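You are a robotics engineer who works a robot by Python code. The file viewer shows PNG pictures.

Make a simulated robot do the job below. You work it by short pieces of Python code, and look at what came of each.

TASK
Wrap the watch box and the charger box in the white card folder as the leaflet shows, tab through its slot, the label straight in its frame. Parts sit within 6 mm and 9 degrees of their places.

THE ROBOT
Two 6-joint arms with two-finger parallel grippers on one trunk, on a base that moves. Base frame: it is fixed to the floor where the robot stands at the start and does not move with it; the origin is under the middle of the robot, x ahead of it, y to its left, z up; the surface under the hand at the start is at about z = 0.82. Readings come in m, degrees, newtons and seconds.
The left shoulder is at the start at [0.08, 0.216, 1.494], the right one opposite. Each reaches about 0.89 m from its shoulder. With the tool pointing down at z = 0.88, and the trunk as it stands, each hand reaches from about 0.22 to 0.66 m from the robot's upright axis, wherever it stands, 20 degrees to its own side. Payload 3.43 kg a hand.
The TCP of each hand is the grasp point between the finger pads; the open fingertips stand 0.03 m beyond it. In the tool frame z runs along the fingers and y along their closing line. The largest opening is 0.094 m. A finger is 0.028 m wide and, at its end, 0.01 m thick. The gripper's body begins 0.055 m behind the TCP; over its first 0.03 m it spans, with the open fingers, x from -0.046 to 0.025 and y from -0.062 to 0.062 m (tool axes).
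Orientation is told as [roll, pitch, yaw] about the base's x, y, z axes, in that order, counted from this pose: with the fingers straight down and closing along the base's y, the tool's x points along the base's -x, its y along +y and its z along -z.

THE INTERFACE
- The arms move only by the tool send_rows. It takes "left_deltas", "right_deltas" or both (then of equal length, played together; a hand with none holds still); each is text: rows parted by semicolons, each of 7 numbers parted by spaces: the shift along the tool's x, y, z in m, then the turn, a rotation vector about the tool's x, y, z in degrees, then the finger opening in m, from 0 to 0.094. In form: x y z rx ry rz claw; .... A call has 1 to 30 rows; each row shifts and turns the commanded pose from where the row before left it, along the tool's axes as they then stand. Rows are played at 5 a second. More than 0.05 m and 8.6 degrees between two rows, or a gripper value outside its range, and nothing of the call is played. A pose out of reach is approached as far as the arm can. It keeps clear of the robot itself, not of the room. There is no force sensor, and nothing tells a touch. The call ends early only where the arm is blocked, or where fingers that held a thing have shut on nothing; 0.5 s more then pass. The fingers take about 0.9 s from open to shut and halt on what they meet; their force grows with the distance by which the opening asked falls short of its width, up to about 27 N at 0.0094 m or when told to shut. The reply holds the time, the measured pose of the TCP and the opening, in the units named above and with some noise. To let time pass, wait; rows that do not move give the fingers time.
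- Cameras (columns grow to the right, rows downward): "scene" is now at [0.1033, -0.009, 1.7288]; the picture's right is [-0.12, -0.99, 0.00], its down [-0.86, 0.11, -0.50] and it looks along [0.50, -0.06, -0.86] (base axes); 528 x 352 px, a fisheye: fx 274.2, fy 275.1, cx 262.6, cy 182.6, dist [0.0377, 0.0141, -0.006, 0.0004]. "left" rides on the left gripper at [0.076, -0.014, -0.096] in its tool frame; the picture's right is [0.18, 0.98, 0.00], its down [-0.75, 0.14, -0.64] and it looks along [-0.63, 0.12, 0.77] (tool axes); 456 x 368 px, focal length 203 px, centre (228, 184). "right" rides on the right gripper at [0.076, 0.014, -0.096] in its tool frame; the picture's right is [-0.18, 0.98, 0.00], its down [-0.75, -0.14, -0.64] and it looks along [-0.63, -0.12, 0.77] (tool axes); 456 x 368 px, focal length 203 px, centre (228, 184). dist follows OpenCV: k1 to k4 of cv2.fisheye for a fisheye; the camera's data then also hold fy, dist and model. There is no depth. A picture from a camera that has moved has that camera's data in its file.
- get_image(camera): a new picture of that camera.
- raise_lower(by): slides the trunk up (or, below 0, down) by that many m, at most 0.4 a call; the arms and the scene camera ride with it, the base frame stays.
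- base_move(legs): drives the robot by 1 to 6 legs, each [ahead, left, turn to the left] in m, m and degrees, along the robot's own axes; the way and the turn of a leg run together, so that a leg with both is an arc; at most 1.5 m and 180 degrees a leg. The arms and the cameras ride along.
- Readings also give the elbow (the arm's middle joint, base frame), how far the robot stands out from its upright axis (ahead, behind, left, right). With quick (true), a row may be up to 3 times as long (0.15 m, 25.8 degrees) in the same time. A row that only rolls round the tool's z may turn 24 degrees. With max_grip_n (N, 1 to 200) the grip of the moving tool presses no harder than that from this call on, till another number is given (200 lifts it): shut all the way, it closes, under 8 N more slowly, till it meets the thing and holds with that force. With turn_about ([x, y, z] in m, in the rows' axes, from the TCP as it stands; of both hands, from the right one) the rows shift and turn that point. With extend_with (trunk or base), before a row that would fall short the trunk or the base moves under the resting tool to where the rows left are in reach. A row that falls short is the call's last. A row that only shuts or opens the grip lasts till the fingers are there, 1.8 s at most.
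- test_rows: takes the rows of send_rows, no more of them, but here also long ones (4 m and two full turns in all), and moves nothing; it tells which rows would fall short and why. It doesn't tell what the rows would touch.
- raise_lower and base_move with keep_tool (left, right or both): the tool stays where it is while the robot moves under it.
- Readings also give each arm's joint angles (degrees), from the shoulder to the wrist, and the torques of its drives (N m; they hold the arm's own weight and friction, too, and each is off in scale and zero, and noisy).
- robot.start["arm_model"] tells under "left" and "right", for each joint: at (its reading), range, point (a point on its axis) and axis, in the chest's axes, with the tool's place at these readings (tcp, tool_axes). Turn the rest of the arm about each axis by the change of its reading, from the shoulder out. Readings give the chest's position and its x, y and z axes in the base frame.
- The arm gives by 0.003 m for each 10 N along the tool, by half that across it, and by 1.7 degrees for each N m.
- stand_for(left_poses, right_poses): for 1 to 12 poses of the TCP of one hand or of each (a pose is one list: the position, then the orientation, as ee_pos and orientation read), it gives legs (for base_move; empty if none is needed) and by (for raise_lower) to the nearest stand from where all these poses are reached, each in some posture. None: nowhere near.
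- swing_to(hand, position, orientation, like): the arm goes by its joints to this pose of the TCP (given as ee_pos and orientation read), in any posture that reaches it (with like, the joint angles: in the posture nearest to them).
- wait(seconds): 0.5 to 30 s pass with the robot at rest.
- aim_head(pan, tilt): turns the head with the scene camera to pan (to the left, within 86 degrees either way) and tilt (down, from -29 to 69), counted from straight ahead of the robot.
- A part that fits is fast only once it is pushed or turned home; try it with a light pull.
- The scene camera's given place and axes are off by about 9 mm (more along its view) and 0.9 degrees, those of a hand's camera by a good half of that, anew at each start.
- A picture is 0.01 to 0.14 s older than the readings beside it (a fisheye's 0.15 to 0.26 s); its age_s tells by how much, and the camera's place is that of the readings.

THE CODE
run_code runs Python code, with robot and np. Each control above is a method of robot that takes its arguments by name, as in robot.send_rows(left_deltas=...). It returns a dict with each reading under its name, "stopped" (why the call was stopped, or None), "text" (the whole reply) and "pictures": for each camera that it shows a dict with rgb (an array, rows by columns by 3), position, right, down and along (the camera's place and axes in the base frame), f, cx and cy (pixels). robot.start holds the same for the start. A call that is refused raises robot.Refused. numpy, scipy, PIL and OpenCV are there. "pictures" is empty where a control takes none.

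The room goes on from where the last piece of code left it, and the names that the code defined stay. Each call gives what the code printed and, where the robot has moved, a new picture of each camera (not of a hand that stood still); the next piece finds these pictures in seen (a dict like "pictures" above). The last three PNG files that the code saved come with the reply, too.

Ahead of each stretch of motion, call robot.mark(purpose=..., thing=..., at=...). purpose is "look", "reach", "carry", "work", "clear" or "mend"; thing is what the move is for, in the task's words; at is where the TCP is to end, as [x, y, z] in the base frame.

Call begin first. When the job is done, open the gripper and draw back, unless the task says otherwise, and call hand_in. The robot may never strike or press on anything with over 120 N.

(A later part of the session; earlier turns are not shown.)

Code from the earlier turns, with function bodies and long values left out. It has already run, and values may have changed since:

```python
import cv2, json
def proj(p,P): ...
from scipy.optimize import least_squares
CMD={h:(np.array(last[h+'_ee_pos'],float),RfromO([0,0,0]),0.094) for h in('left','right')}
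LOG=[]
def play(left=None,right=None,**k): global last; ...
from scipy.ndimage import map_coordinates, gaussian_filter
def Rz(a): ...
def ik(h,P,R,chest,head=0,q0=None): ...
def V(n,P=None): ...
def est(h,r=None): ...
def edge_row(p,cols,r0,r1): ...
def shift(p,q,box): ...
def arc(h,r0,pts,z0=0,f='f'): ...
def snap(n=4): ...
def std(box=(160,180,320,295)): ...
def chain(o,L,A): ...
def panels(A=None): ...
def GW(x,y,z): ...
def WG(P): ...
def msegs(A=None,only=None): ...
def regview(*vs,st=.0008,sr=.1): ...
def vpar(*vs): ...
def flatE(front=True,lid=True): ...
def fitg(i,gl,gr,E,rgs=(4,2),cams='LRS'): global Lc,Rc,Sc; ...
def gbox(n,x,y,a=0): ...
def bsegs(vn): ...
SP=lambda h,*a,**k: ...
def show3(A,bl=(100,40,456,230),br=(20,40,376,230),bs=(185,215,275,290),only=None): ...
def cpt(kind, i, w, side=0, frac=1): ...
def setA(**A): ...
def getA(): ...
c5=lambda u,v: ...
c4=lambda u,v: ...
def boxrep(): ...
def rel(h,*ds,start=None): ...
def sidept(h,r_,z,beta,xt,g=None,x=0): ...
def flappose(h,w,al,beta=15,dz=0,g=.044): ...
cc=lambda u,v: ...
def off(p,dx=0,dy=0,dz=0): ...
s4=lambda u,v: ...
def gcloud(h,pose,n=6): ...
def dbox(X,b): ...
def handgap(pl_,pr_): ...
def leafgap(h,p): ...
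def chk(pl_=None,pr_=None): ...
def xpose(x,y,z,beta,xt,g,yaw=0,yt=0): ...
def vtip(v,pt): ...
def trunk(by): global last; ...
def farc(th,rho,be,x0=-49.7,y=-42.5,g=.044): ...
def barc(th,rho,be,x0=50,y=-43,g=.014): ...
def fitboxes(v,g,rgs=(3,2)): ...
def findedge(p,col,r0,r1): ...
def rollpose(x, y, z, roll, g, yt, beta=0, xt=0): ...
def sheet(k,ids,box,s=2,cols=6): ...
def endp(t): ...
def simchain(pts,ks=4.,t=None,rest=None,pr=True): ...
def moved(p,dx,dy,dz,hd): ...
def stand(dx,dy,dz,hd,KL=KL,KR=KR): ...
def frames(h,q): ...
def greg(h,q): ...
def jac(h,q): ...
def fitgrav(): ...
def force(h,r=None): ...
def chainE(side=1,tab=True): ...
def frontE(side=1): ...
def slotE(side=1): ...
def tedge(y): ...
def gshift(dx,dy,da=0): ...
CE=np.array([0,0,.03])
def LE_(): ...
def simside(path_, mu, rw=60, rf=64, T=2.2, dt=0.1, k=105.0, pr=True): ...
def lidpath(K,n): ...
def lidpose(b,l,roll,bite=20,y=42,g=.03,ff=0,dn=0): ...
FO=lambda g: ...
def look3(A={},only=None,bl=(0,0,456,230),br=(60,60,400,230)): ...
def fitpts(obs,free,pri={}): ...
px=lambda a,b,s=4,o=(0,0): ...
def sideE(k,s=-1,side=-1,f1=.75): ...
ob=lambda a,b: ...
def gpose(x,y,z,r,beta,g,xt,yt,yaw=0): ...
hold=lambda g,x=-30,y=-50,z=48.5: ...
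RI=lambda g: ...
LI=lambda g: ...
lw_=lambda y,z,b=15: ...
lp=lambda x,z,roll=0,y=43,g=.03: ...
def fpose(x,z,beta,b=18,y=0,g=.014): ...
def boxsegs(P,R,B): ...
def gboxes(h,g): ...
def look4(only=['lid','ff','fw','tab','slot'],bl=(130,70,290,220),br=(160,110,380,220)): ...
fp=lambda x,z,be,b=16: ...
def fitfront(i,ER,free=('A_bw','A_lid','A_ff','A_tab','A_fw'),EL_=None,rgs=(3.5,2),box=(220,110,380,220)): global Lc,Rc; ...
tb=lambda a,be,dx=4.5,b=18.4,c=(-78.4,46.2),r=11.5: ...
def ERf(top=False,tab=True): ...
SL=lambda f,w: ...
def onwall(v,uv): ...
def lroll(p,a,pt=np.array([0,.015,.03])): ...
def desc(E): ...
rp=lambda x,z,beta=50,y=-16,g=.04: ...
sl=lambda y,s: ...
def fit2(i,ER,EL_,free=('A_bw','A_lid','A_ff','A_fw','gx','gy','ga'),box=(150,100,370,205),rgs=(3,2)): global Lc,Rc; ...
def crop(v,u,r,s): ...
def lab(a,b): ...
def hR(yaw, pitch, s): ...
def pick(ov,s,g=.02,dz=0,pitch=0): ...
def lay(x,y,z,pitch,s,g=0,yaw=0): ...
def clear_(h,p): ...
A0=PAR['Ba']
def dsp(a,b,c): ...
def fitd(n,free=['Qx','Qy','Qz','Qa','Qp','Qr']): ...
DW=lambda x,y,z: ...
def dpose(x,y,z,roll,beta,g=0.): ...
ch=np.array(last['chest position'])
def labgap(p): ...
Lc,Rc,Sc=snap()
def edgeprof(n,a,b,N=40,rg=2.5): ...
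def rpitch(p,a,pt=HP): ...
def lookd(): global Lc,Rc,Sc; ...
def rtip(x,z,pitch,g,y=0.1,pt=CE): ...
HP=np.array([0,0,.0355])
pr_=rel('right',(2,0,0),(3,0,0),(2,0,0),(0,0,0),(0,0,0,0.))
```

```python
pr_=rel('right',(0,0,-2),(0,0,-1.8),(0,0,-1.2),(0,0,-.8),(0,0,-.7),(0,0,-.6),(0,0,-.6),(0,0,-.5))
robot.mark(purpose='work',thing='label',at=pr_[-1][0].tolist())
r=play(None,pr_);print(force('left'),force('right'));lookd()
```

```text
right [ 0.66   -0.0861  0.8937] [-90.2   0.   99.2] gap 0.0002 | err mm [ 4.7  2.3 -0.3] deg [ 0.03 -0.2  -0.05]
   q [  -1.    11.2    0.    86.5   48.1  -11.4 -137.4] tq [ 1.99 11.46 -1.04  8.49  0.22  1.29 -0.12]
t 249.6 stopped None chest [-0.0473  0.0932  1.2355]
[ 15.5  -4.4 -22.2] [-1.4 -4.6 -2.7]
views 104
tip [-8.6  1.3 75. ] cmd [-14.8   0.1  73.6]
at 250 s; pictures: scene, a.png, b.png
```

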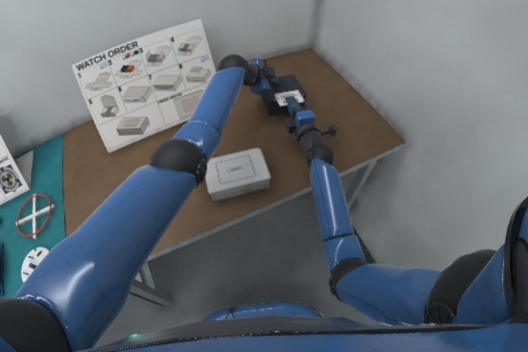

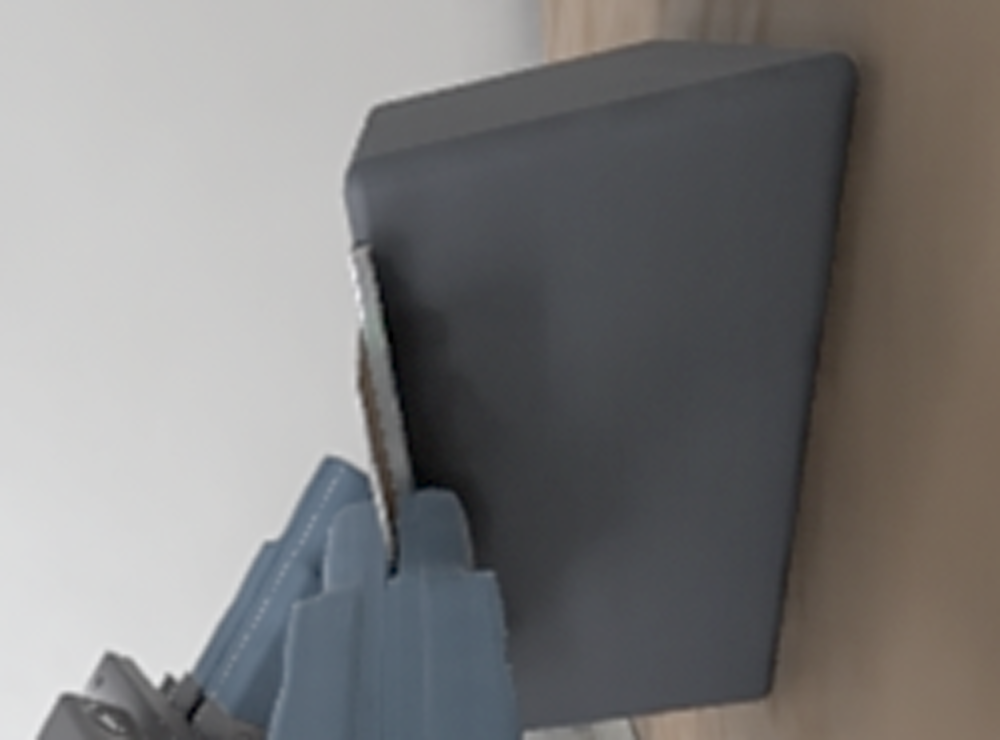

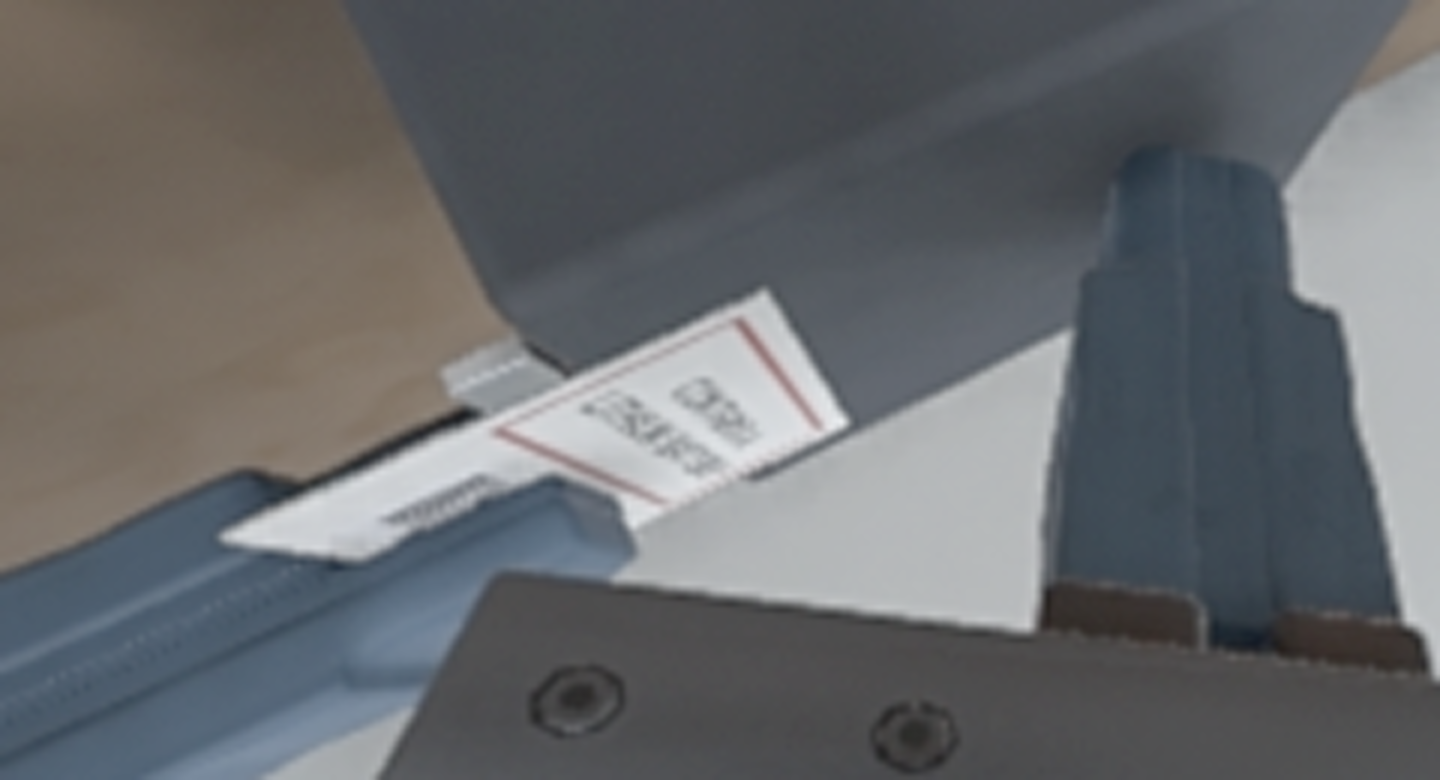

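```python
def shift(ref,img,mask):
    W_=np.eye(2,3,dtype=np.float32);best=None
    for d0 in((0,0),(-4,1.3)):
        W_=np.float32([[1,0,d0[0]],[0,1,d0[1]]]);ys,xs=np.nonzero(mask)
        def F(x): 
            a=map_coordinates(img,[ys+x[1],xs+x[0]],order=3);b=ref[ys,xs];return (a-a.mean())/a.std()-(b-b.mean())/b.std()
        o=least_squares(F,d0,diff_step=None,x_scale=1)
        if best is None or o.cost<best.cost: best=o
    return best.x
gr=lambda n:cv2.GaussianBlur(V(n)['rgb'].astype(np.float64).mean(2),(0,0),.7)
def pm(pts):
    m=np.zeros((368,456),np.uint8);cv2.fillPoly(m,[np.round([px(*p,6,(35,115)) for p in pts]).astype(np.int32)],1);return m
mL=pm([(700,300),(795,255),(860,380),(800,400)]);mB=pm([(425,365),(510,325),(540,350),(470,385),(440,395)])
ref=gr('L97')
for i in range(96,105):
    a,b=shift(ref,gr(f'L{i}'),mL),shift(ref,gr(f'L{i}'),mB);print(i,a.round(2),b.round(2),(a-b).round(2))
X=DW(25,40,75);print('px per mm',[(proj(Lc,X+Rz(A0)@np.array(d)/1000)-proj(Lc,X)).round(2) for d in np.eye(3)])
print([ (l[1]['time'],l[1]['text'][:200]) for l in LOG[-4:-3]])
```

```text
96 [0.08 0.06] [-0.13  0.27] [ 0.21 -0.21]
97 [0. 0.] [0. 0.] [0. 0.]
98 [-0.24 -0.12] [0.07 0.44] [-0.3  -0.56]
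99 [-0.27 -0.07] [-0.21  0.29] [-0.07 -0.36]
100 [-0.27  0.1 ] [0.02 0.55] [-0.29 -0.45]
101 [-3.35  0.84] [0.39 0.54] [-3.75  0.29]
102 [-3.38  0.93] [0.08 0.84] [-3.46  0.08]
103 [-3.59  0.57] [-0.28  0.31] [-3.31  0.26]
104 [-3.52  0.74] [-0.12  0.5 ] [-3.4   0.23]
px per mm [array([ 1.48, -0.67]), array([-0.24, -0.46]), array([0.71, 1.37])]
[(245.3, 'time: 245.3\nleft_ee_pos: [0.749, -0.033, 0.9257]\nleft_orientation: [42.7, -30.9, -106.0]\nleft_finger_gap: 0.0\nleft_joint angles: [-20.2, 58.3, 0.0, 34.2, 25.9, -47.7, -82.9]\nleft_joint torques: [4.04,')]
at 250 s; pictures: none, as the robot has not moved
```

```python
pr_=[rtip(-12,76.5,0,0),rtip(-11,78,0,.012),rtip(-11,80,0,.012),rtip(-11,82,0,.012),rtip(-11,84,0,.012),rtip(-11,85.5,0,.012)]
robot.mark(purpose='mend',thing='label',at=pr_[-1][0].tolist())
r=play(None,pr_);print(force('left'),force('right'));lookd()
a,b=shift(ref,gr('L105'),mL),shift(ref,gr('L105'),mB);print((a-b).round(2))
```

```text
right [ 0.658  -0.0878  0.9024] [-89.9   0.   99.2] gap 0.014 | err mm [-1.  -0.  -3.5] deg [-0.02  0.1  -0.05]
   q [  -0.9   11.1    0.    88.1   42.6  -12.8 -131.9] tq [-0.75 21.33 -1.09 12.66  0.43  2.3  -0.07]
t 251.0 stopped None chest [-0.0493  0.0911  1.2354]
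[ 12.7  -3.5 -20.7] [12.5 -2.7  5.5]
views 105
tip [-11.4   0.2  82.3] cmd [-11.    0.1  85.5]
[-3.29  0.29]
at 251 s; pictures: scene, right, a.png, b.png
```

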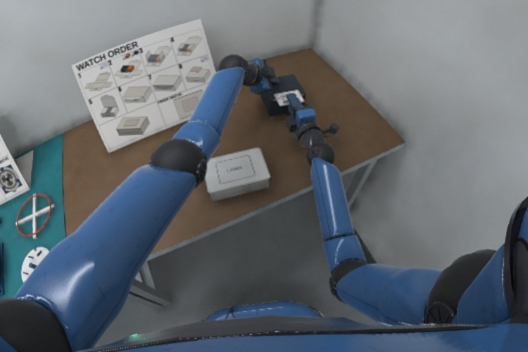

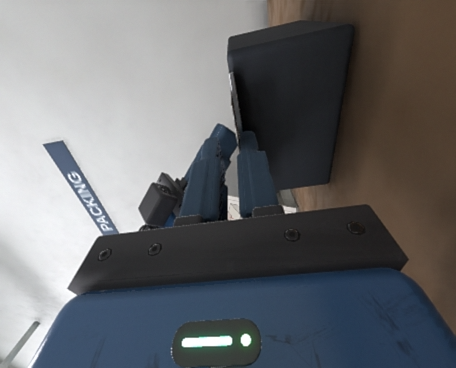

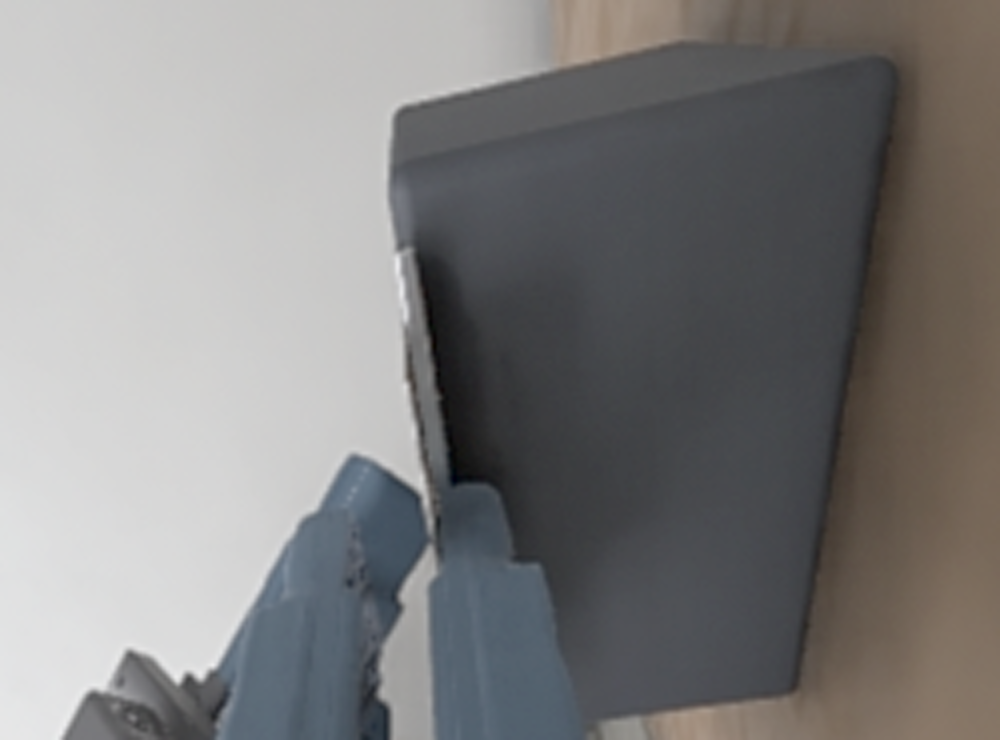

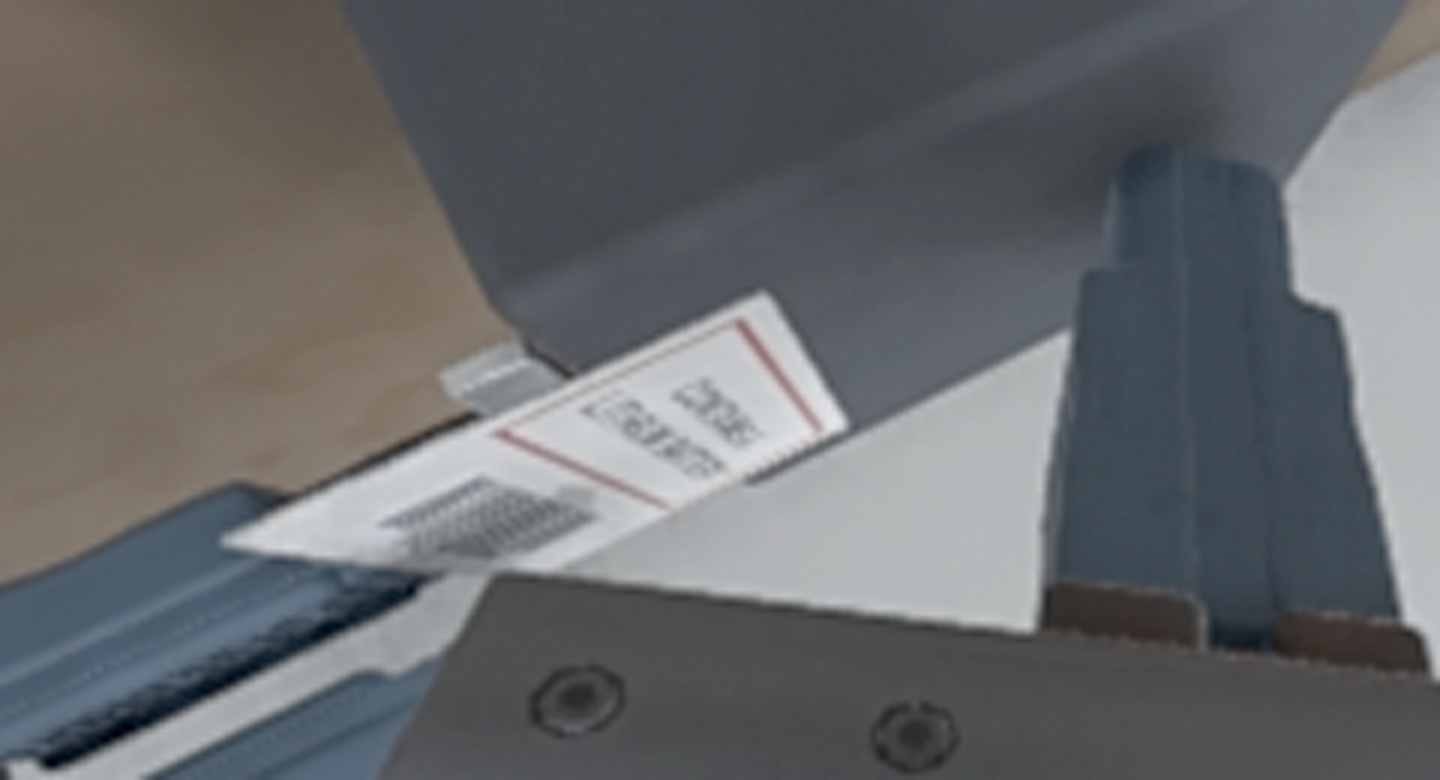

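```python
pr_=[rtip(-11,81,0,.012),rtip(-10.8,77,0,.012),rtip(-10.5,75.3,0,.012),rtip(-10.5,75.3,0,0)]+[rtip(x,z,0,0,y=.8) for x,z in[(-12.5,75),(-15,74.7),(-17.5,74.3),(-20,74),(-22,73.7)]]
robot.mark(purpose='work',thing='label',at=pr_[-1][0].tolist())
r=play(rel('left',(.3,0,-1.5),(.3,0,-1.5)),pr_);print(force('left'),force('right'));lookd()
def slip(i): a,b=shift(ref,gr(f'L{i}'),mL),shift(ref,gr(f'L{i}'),mB);print('slip px',(a-b).round(2))
slip(106)
```

```text
left [ 0.7503 -0.0328  0.9252] [  42.   -31.1 -105.8] gap 0.0 | err mm [-3.2 -1.4 17.6] deg [-0.87 -0.09 -0.24]
   q [-20.2  58.7   0.   33.5  26.1 -47.9 -82.9] tq [ 6.06  7.84  0.26 -1.59 -2.73  1.44 -0.21]
right [ 0.6577 -0.0874  0.896 ] [-90.    0.   98.9] gap 0.0005 | err mm [9.7 1.4 1.9] deg [-0.    0.   -0.35]
   q [  -1.1   10.7    0.    87.3   44.7  -11.5 -134. ] tq [-1.67  8.52 -0.72 10.9   0.42  1.2  -0.08]
t 253.5 stopped None chest [-0.0482  0.0931  1.2355]
[ 25.6  -9.4 -30. ] [-17.7   1.    2.2]
views 106
tip [-12.2   1.2  76. ] cmd [-22.    0.8  73.7]
slip px [-3.19  0.91]
at 254 s; pictures: scene, right, a.png, b.png
```

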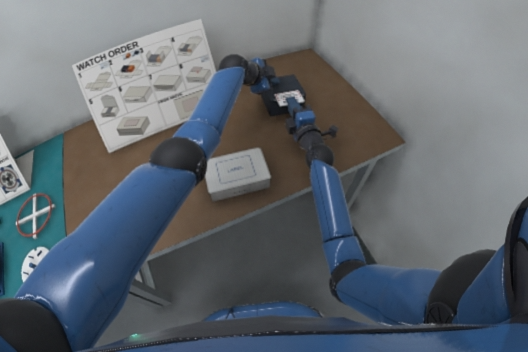

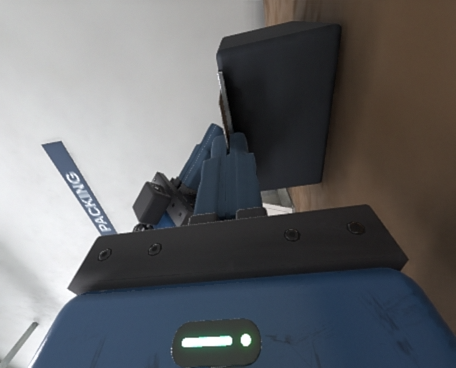

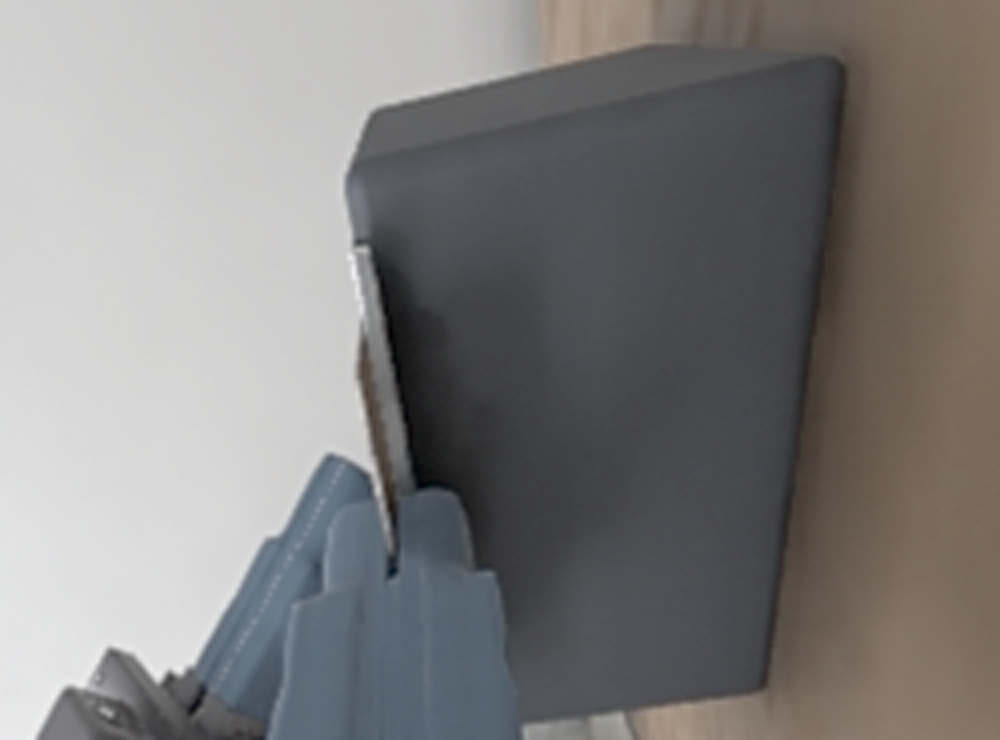

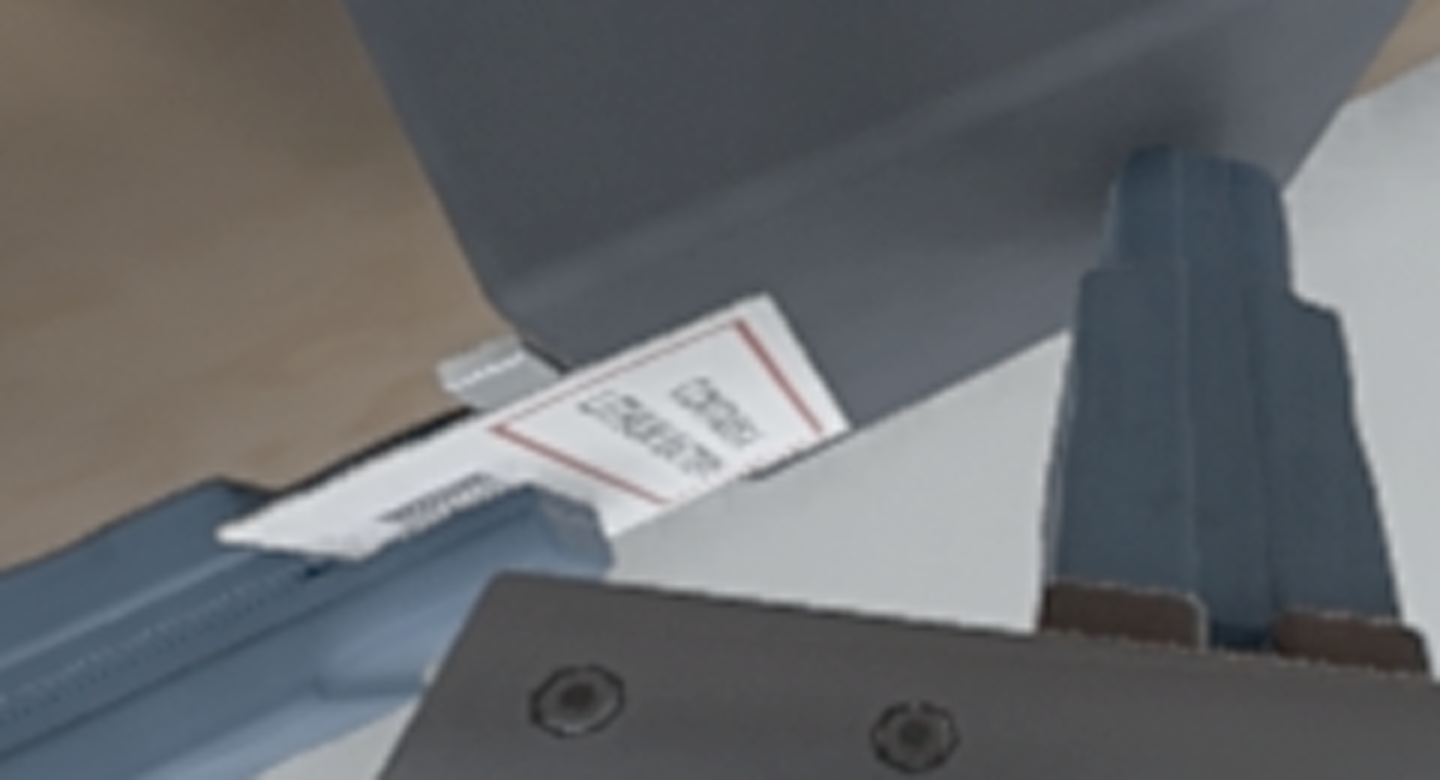

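```python
pr_=[rtip(x,z,0,0,y=.8) for x,z in[(-22,72.9),(-22,72.1),(-22,71.3),(-21.8,70.5),(-21.5,69.5),(-21,68.5),(-20.5,67.5),(-20,66.5)]]
robot.mark(purpose='work',thing='label',at=pr_[-1][0].tolist())
r=play(None,pr_);print(force('left'),force('right'));lookd();slip(107)
```

```text
right [ 0.6574 -0.0874  0.8956] [-90.8   0.1  98.7] gap 0.0005 | err mm [7.4 1.1 8.7] deg [ 0.03 -0.81 -0.55]
   q [  -1.2   10.8    0.    86.5   49.2  -10.4 -138.6] tq [-0.68  4.86 -0.88  6.09  0.17 -0.19 -0.07]
t 255.3 stopped None chest [-0.0493  0.0906  1.2345]
[ 20.3  -8.4 -27.9] [-11.2   0.3  -7.1]
views 107
tip [-12.3   0.3  75.3] cmd [-20.    0.8  66.5]
slip px [-3.06  0.57]
at 255 s; pictures: scene, a.png, b.png
```

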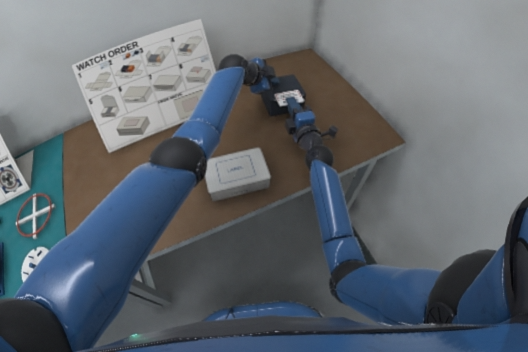

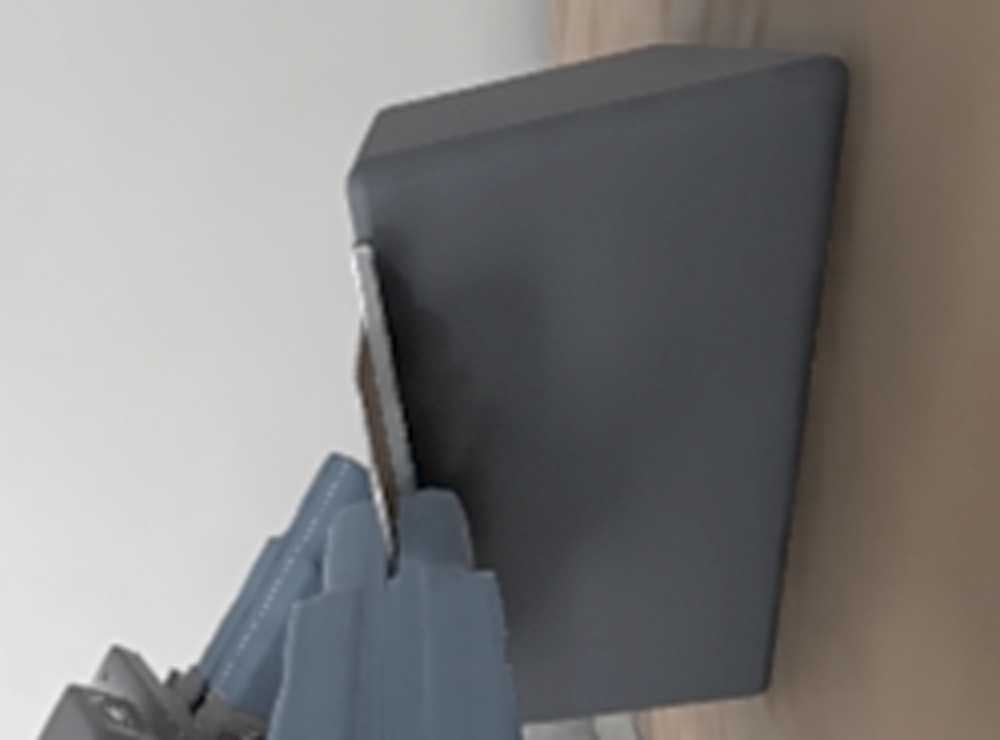

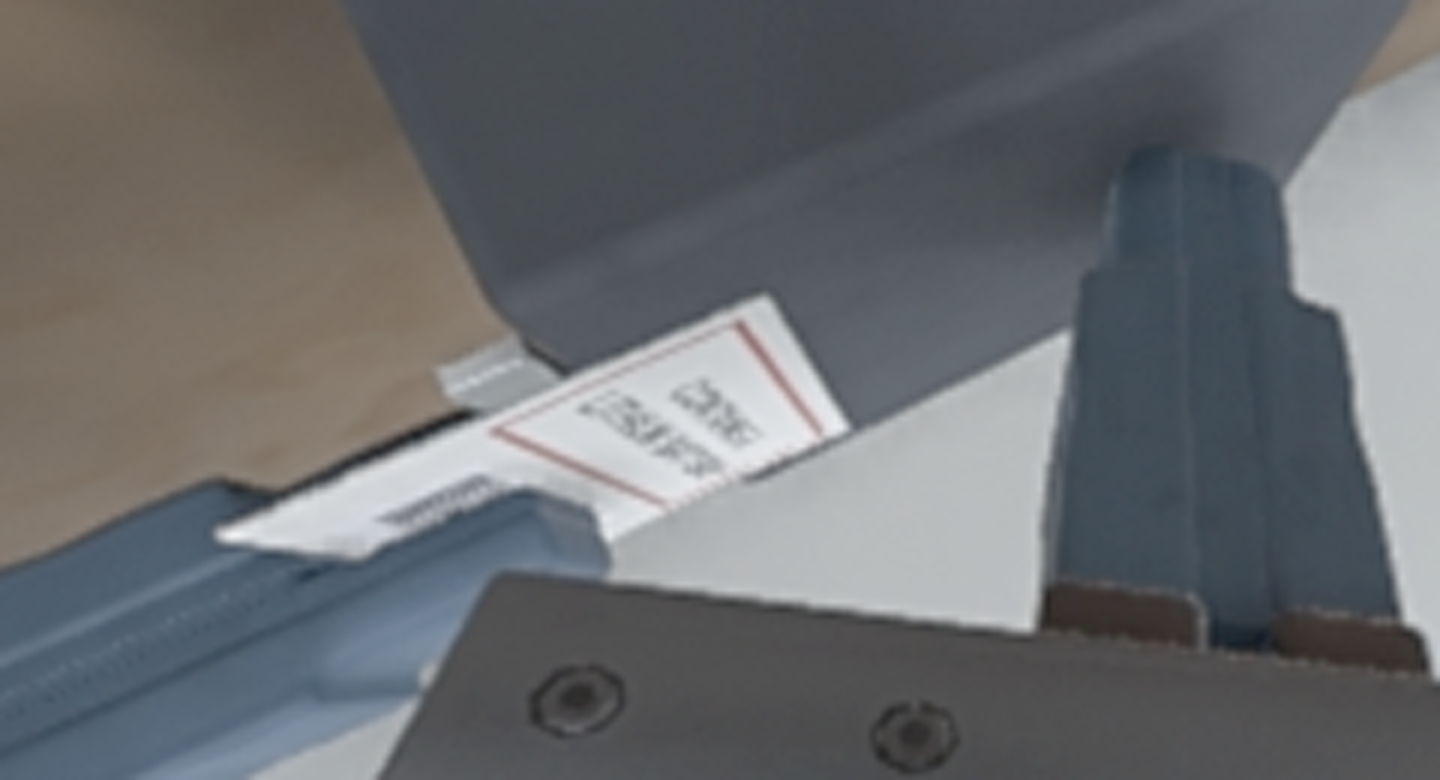

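```python
La=(*est('left')[:2],0);HP=np.array([0,0,.035])
for a in(45,56,64,72,80): p=rtip(-14,90,a,0,pt=HP);print(a,handgap(La,p),ik('right',p[0],p[1],ch))
pr_=[rtip(-15,71,0,0),rtip(-12,74,0,0),rtip(-12,75,0,.012),rtip(-12,75,0,.012),rtip(-15.5,75,0,.012),rtip(-18.5,75,0,.012),rtip(-18.5,75,0,.012),rtip(-18.5,75,0,0)]
pr_+=[rtip(x,z,a,0,pt=HP) for x,z,a in[(-15,77,4),(-16,79,12),(-16.5,81,20),(-16.5,82,28),(-16.5,83,36),(-16.5,83,44),(-16,83,52),(-15.5,83,58)]]
robot.mark(purpose='work',thing='label',at=pr_[-1][0].tolist())
r=play(None,pr_);print(force('left'),force('right'));lookd();slip(108)
```

```text
45 38 (array([ -1.8,  27.1,   0. ,  97.7,   5.4, -80.1, -96.2]), 0.0)
56 32 (array([ -2.3,  34.2,   0. ,  91. ,   3.9, -91.4, -95.7]), 0.0)
64 23 (array([ -2.7,  39.7,   0. ,  84.2,   2.9, -98. , -95.5]), 0.0)
72 17 (array([  -3. ,   45.3,    0. ,   75.7,    2. , -103.1,  -95.5]), 0.0)
80 12 (array([  -3.4,   51.4,    0. ,   65. ,    1.1, -106.5,  -95.5]), 0.0)
right [ 0.6683 -0.0852  0.927 ] [-31.6   0.1  99.1] gap 0.0003 | err mm [ 2.4  1.4 -6.1] deg [-0.16  0.38 -0.15]
   q [ -2.7  35.9   0.   86.    3.5 -90.7 -95.7] tq [ 2.61 27.39 -0.6  12.03 -0.43  1.11 -0.04]
t 259.3 stopped None chest [-0.0479  0.0915  1.2341]
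[ 17.2  -7.3 -28.8] [-3.3 -3.1 13.4]
views 108
tip [-15.6   1.   81.6] cmd [-18.1   0.1  87.2]
slip px [-3.28 -0.47]
at 259 s; pictures: scene, right, a.png, b.png
```

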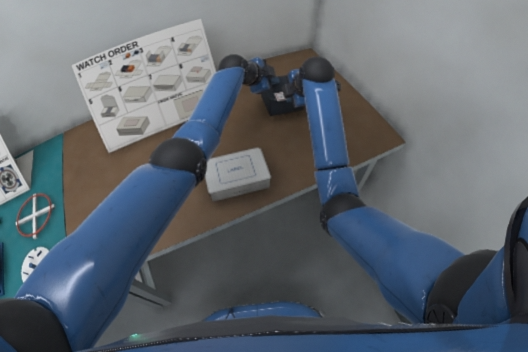

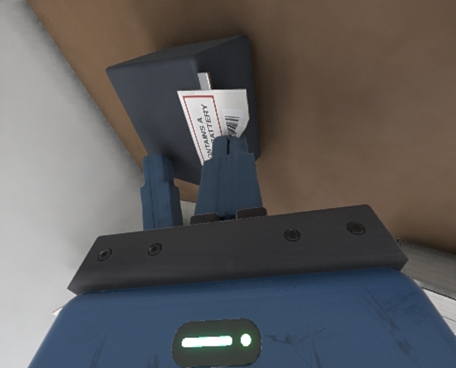

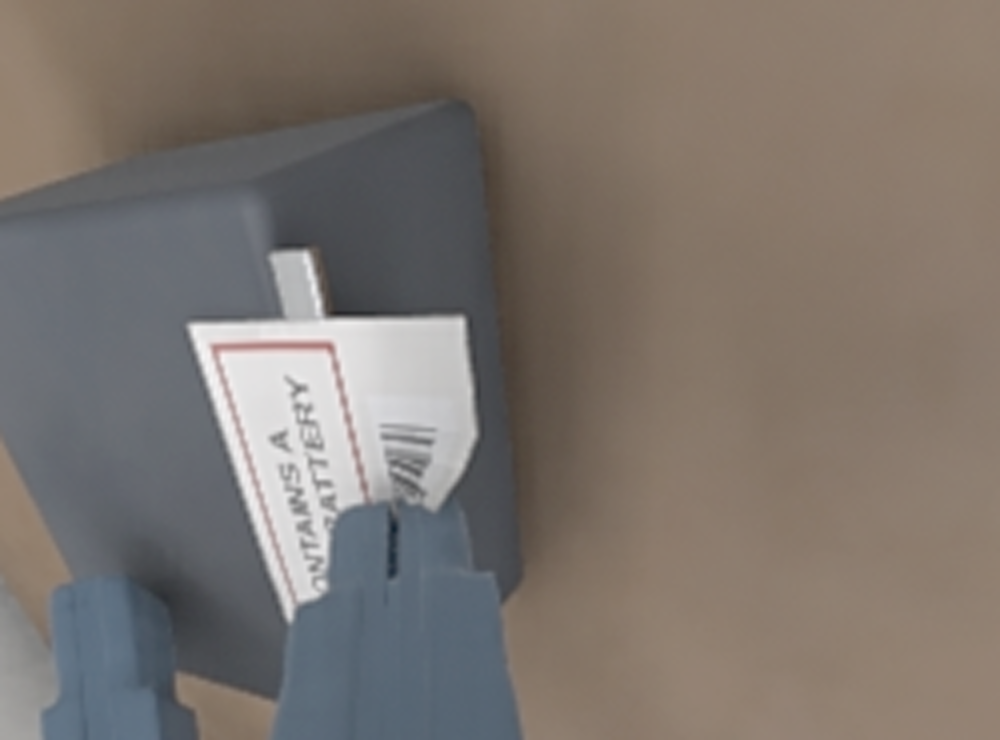

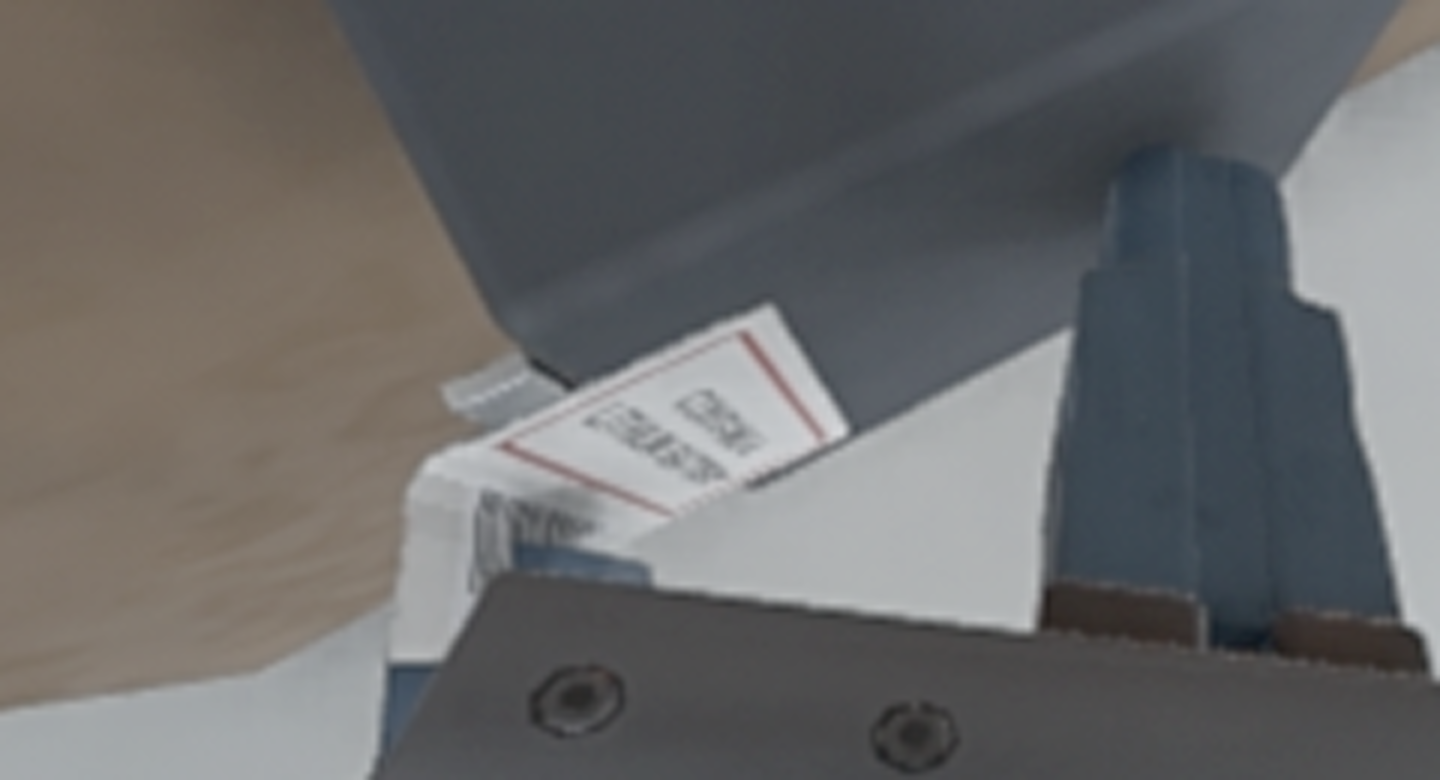

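```python
pr_=rel('right',*[(-1.1,0,1.0)]*4)
r=play(None,pr_);print(force('right'))
for k in range(2):
    if force('right')[2]<9: break
    last=robot.wait(seconds=1.2);print(force('right'),last['right_ee_pos'])
lookd();slip(109)
```

```text
right [ 0.6685 -0.0838  0.9283] [-32.2   0.2  98.9] gap 0.0003 | err mm [ 7.   3.5 -8.8] deg [-0.17 -0.23 -0.35]
   q [ -2.7  35.4   0.   87.    3.4 -90.6 -95.6] tq [ 2.37 27.3  -0.85 14.26 -0.36 -0.88  0.01]
t 260.3 stopped None chest [-0.0471  0.0925  1.2349]
[-18.1  -1.8  21. ]
[-17.5  -1.6  20.5] [0.668, -0.0839, 0.9282]
[-16.8  -1.7  19.9] [0.668, -0.0839, 0.9282]
views 109
tip [-16.1   2.   83.1] cmd [-22.5   0.1  91.2]
slip px [-3.43 -0.35]
at 263 s; pictures: scene, a.png, b.png
```

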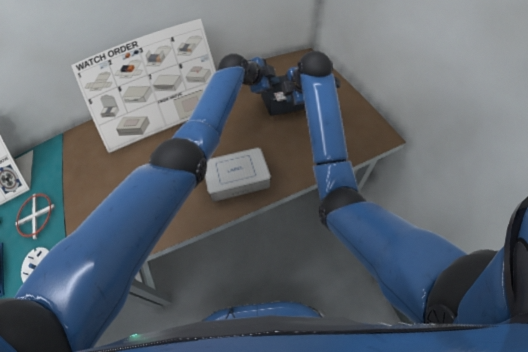

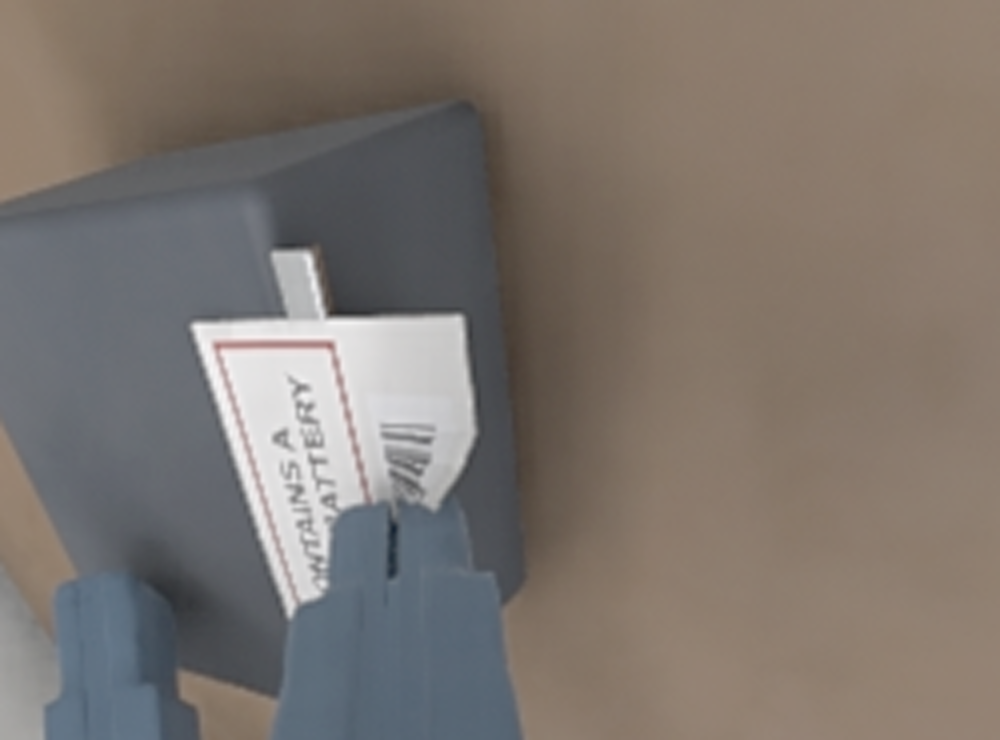

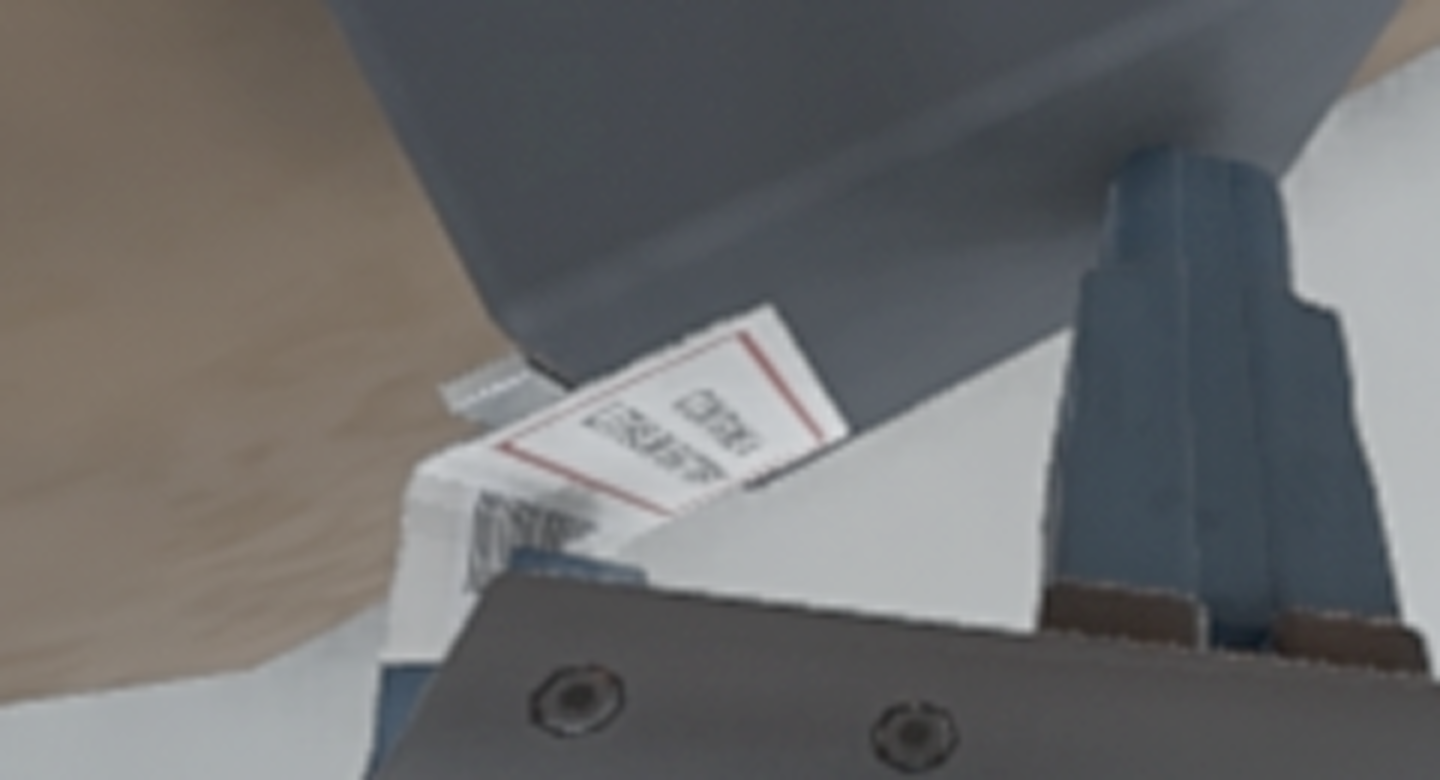

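```python
pr_=[rtip(x,z,a,0,pt=HP,y=.6) for x,z,a in[(-17,83,56),(-14.5,80,50),(-14,79,42),(-14,78.5,34),(-14,78.5,26),(-14,78.5,18),(-14,78.5,11),(-14,78.5,6),(-14,78.5,4)]]
robot.mark(purpose='work',thing='label',at=pr_[-1][0].tolist())
r=play(None,pr_);print(force('left'),force('right'));lookd();slip(110)
```

```text
right [ 0.6505 -0.088   0.8984] [-85.6  -0.1  99. ] gap 0.0003 | err mm [-0.6  0.5 -3. ] deg [ 0.04  0.41 -0.25]
   q [  -0.9    9.9    0.    91.6   27.6  -18.3 -116.9] tq [ 0.56 21.09 -1.14 12.43  0.45  3.37  0.15]
t 264.9 stopped None chest [-0.0505  0.0914  1.2345]
[ 14.1  -5.  -25.8] [ 8.8 -5.5  8.2]
views 110
tip [-20.3   1.   75.8] cmd [-19.    0.6  78.8]
slip px [-2.33  1.37]
at 265 s; pictures: scene, right, a.png, b.png
```

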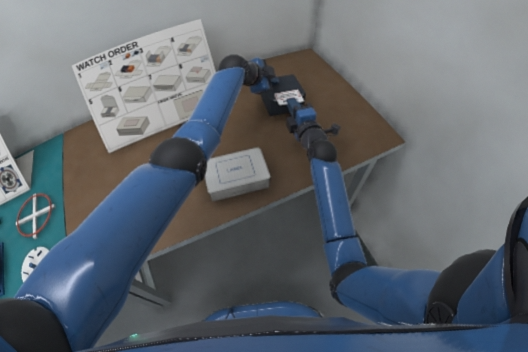

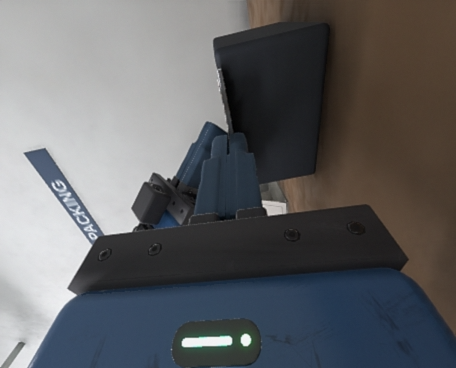

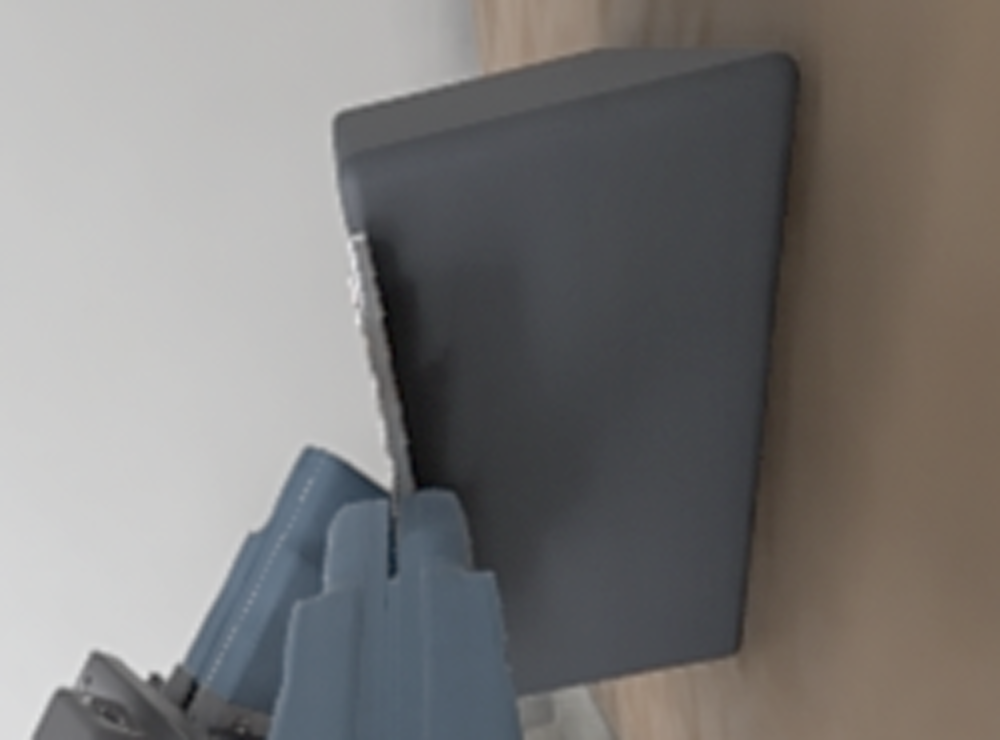

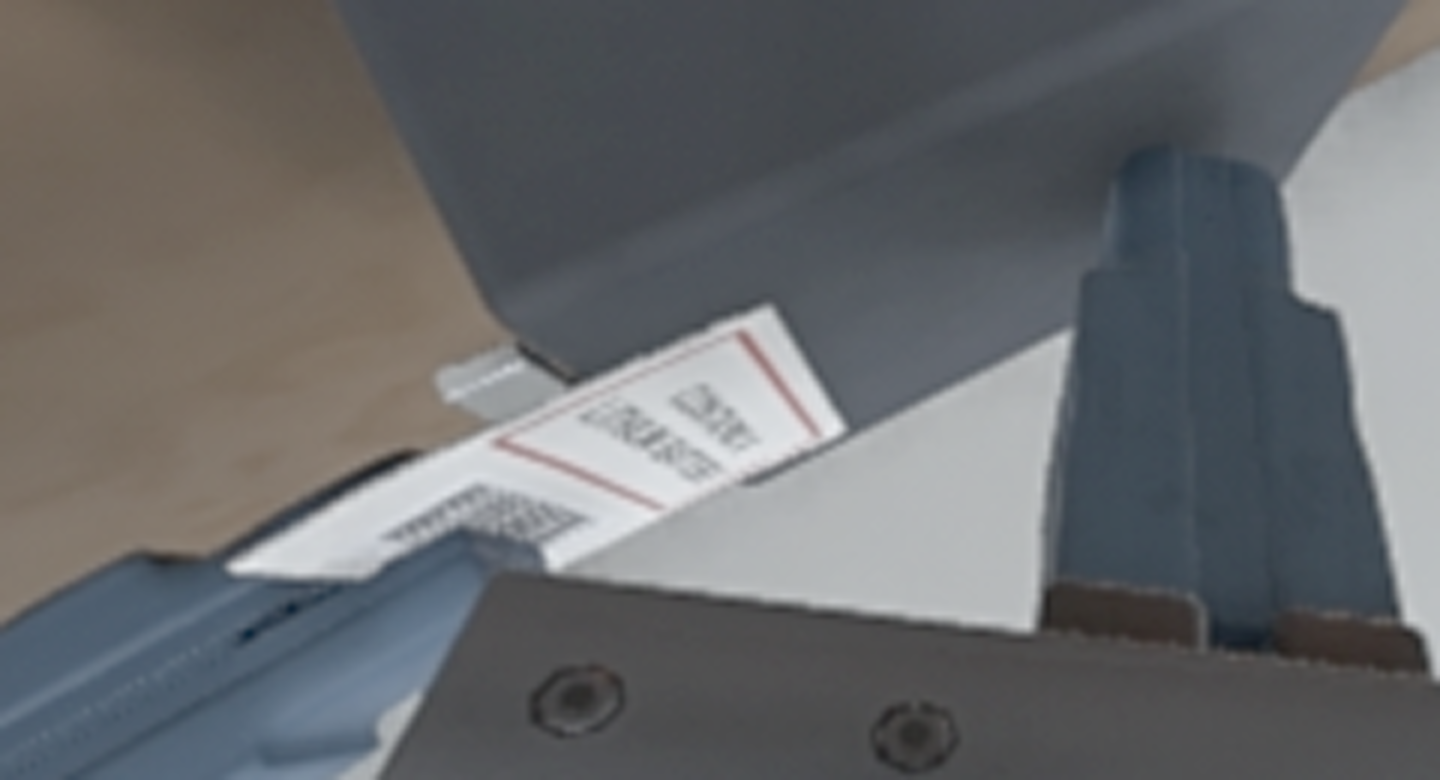

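```python
r=play(None,rel('right',(-.7,0,-2),(-.7,0,-2)));print(force('right'))
r=play(None,rel('right',(0,0,0),(0,0,0),(-.3,0,.2),(-.4,0,.3),(-.4,0,.3),(-.4,0,.3)),max_grip_n=6);print(force('right'));print(r['text'][-400:]);lookd();slip(111)
```

```text
right [ 0.6505 -0.0881  0.8979] [-85.9  -0.1  99. ] gap 0.0003 | err mm [0.8 0.6 0.5] deg [ 0.08  0.11 -0.25]
   q [  -0.9    9.8    0.    91.4   28.9  -17.6 -118.2] tq [ 0.3  16.47 -0.73 10.38  0.44  2.25  0.09]
t 265.4 stopped None chest [-0.0503  0.0916  1.2345]
[ 2.8 -4.3  4. ]
right [ 0.6505 -0.0881  0.8979] [-86.   -0.1  99. ] gap 0.0003 | err mm [ 2.2  0.9 -0.6] deg [ 0.1   0.02 -0.25]
   q [  -0.9    9.8    0.    91.4   29.   -17.5 -118.3] tq [-0.57 14.93 -1.16 11.49  0.66  2.21 -0.05]
t 266.8 stopped None chest [-0.0502  0.0908  1.2344]
[-5.2 -1.9  5.7]
1, -0.05]
right_elbow: [0.1317, -0.1263, 0.8844]
right joints allow a turn about the tool's z of: [290.0, -50.0]
trunk travel left (down, up): [-0.566, 0.274]
robot x, y, heading: [-0.0459, 0.0886, -0.4]
stands out: [0.823, 0.395, 0.372, 0.373]
chest position: [-0.0502, 0.0908, 1.2344]
chest axes: [[1.0, -0.0045, 0.0046], [0.0045, 1.0, -0.0007], [-0.0046, 0.0007, 1.0]]
head pan, tilt: [-7.0, 59.8]
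views 111
tip [-20.1   0.7  75.3] cmd [-21.9   0.6  75.9]
slip px [-2.25  1.16]
at 267 s; pictures: scene, a.png, b.png
```

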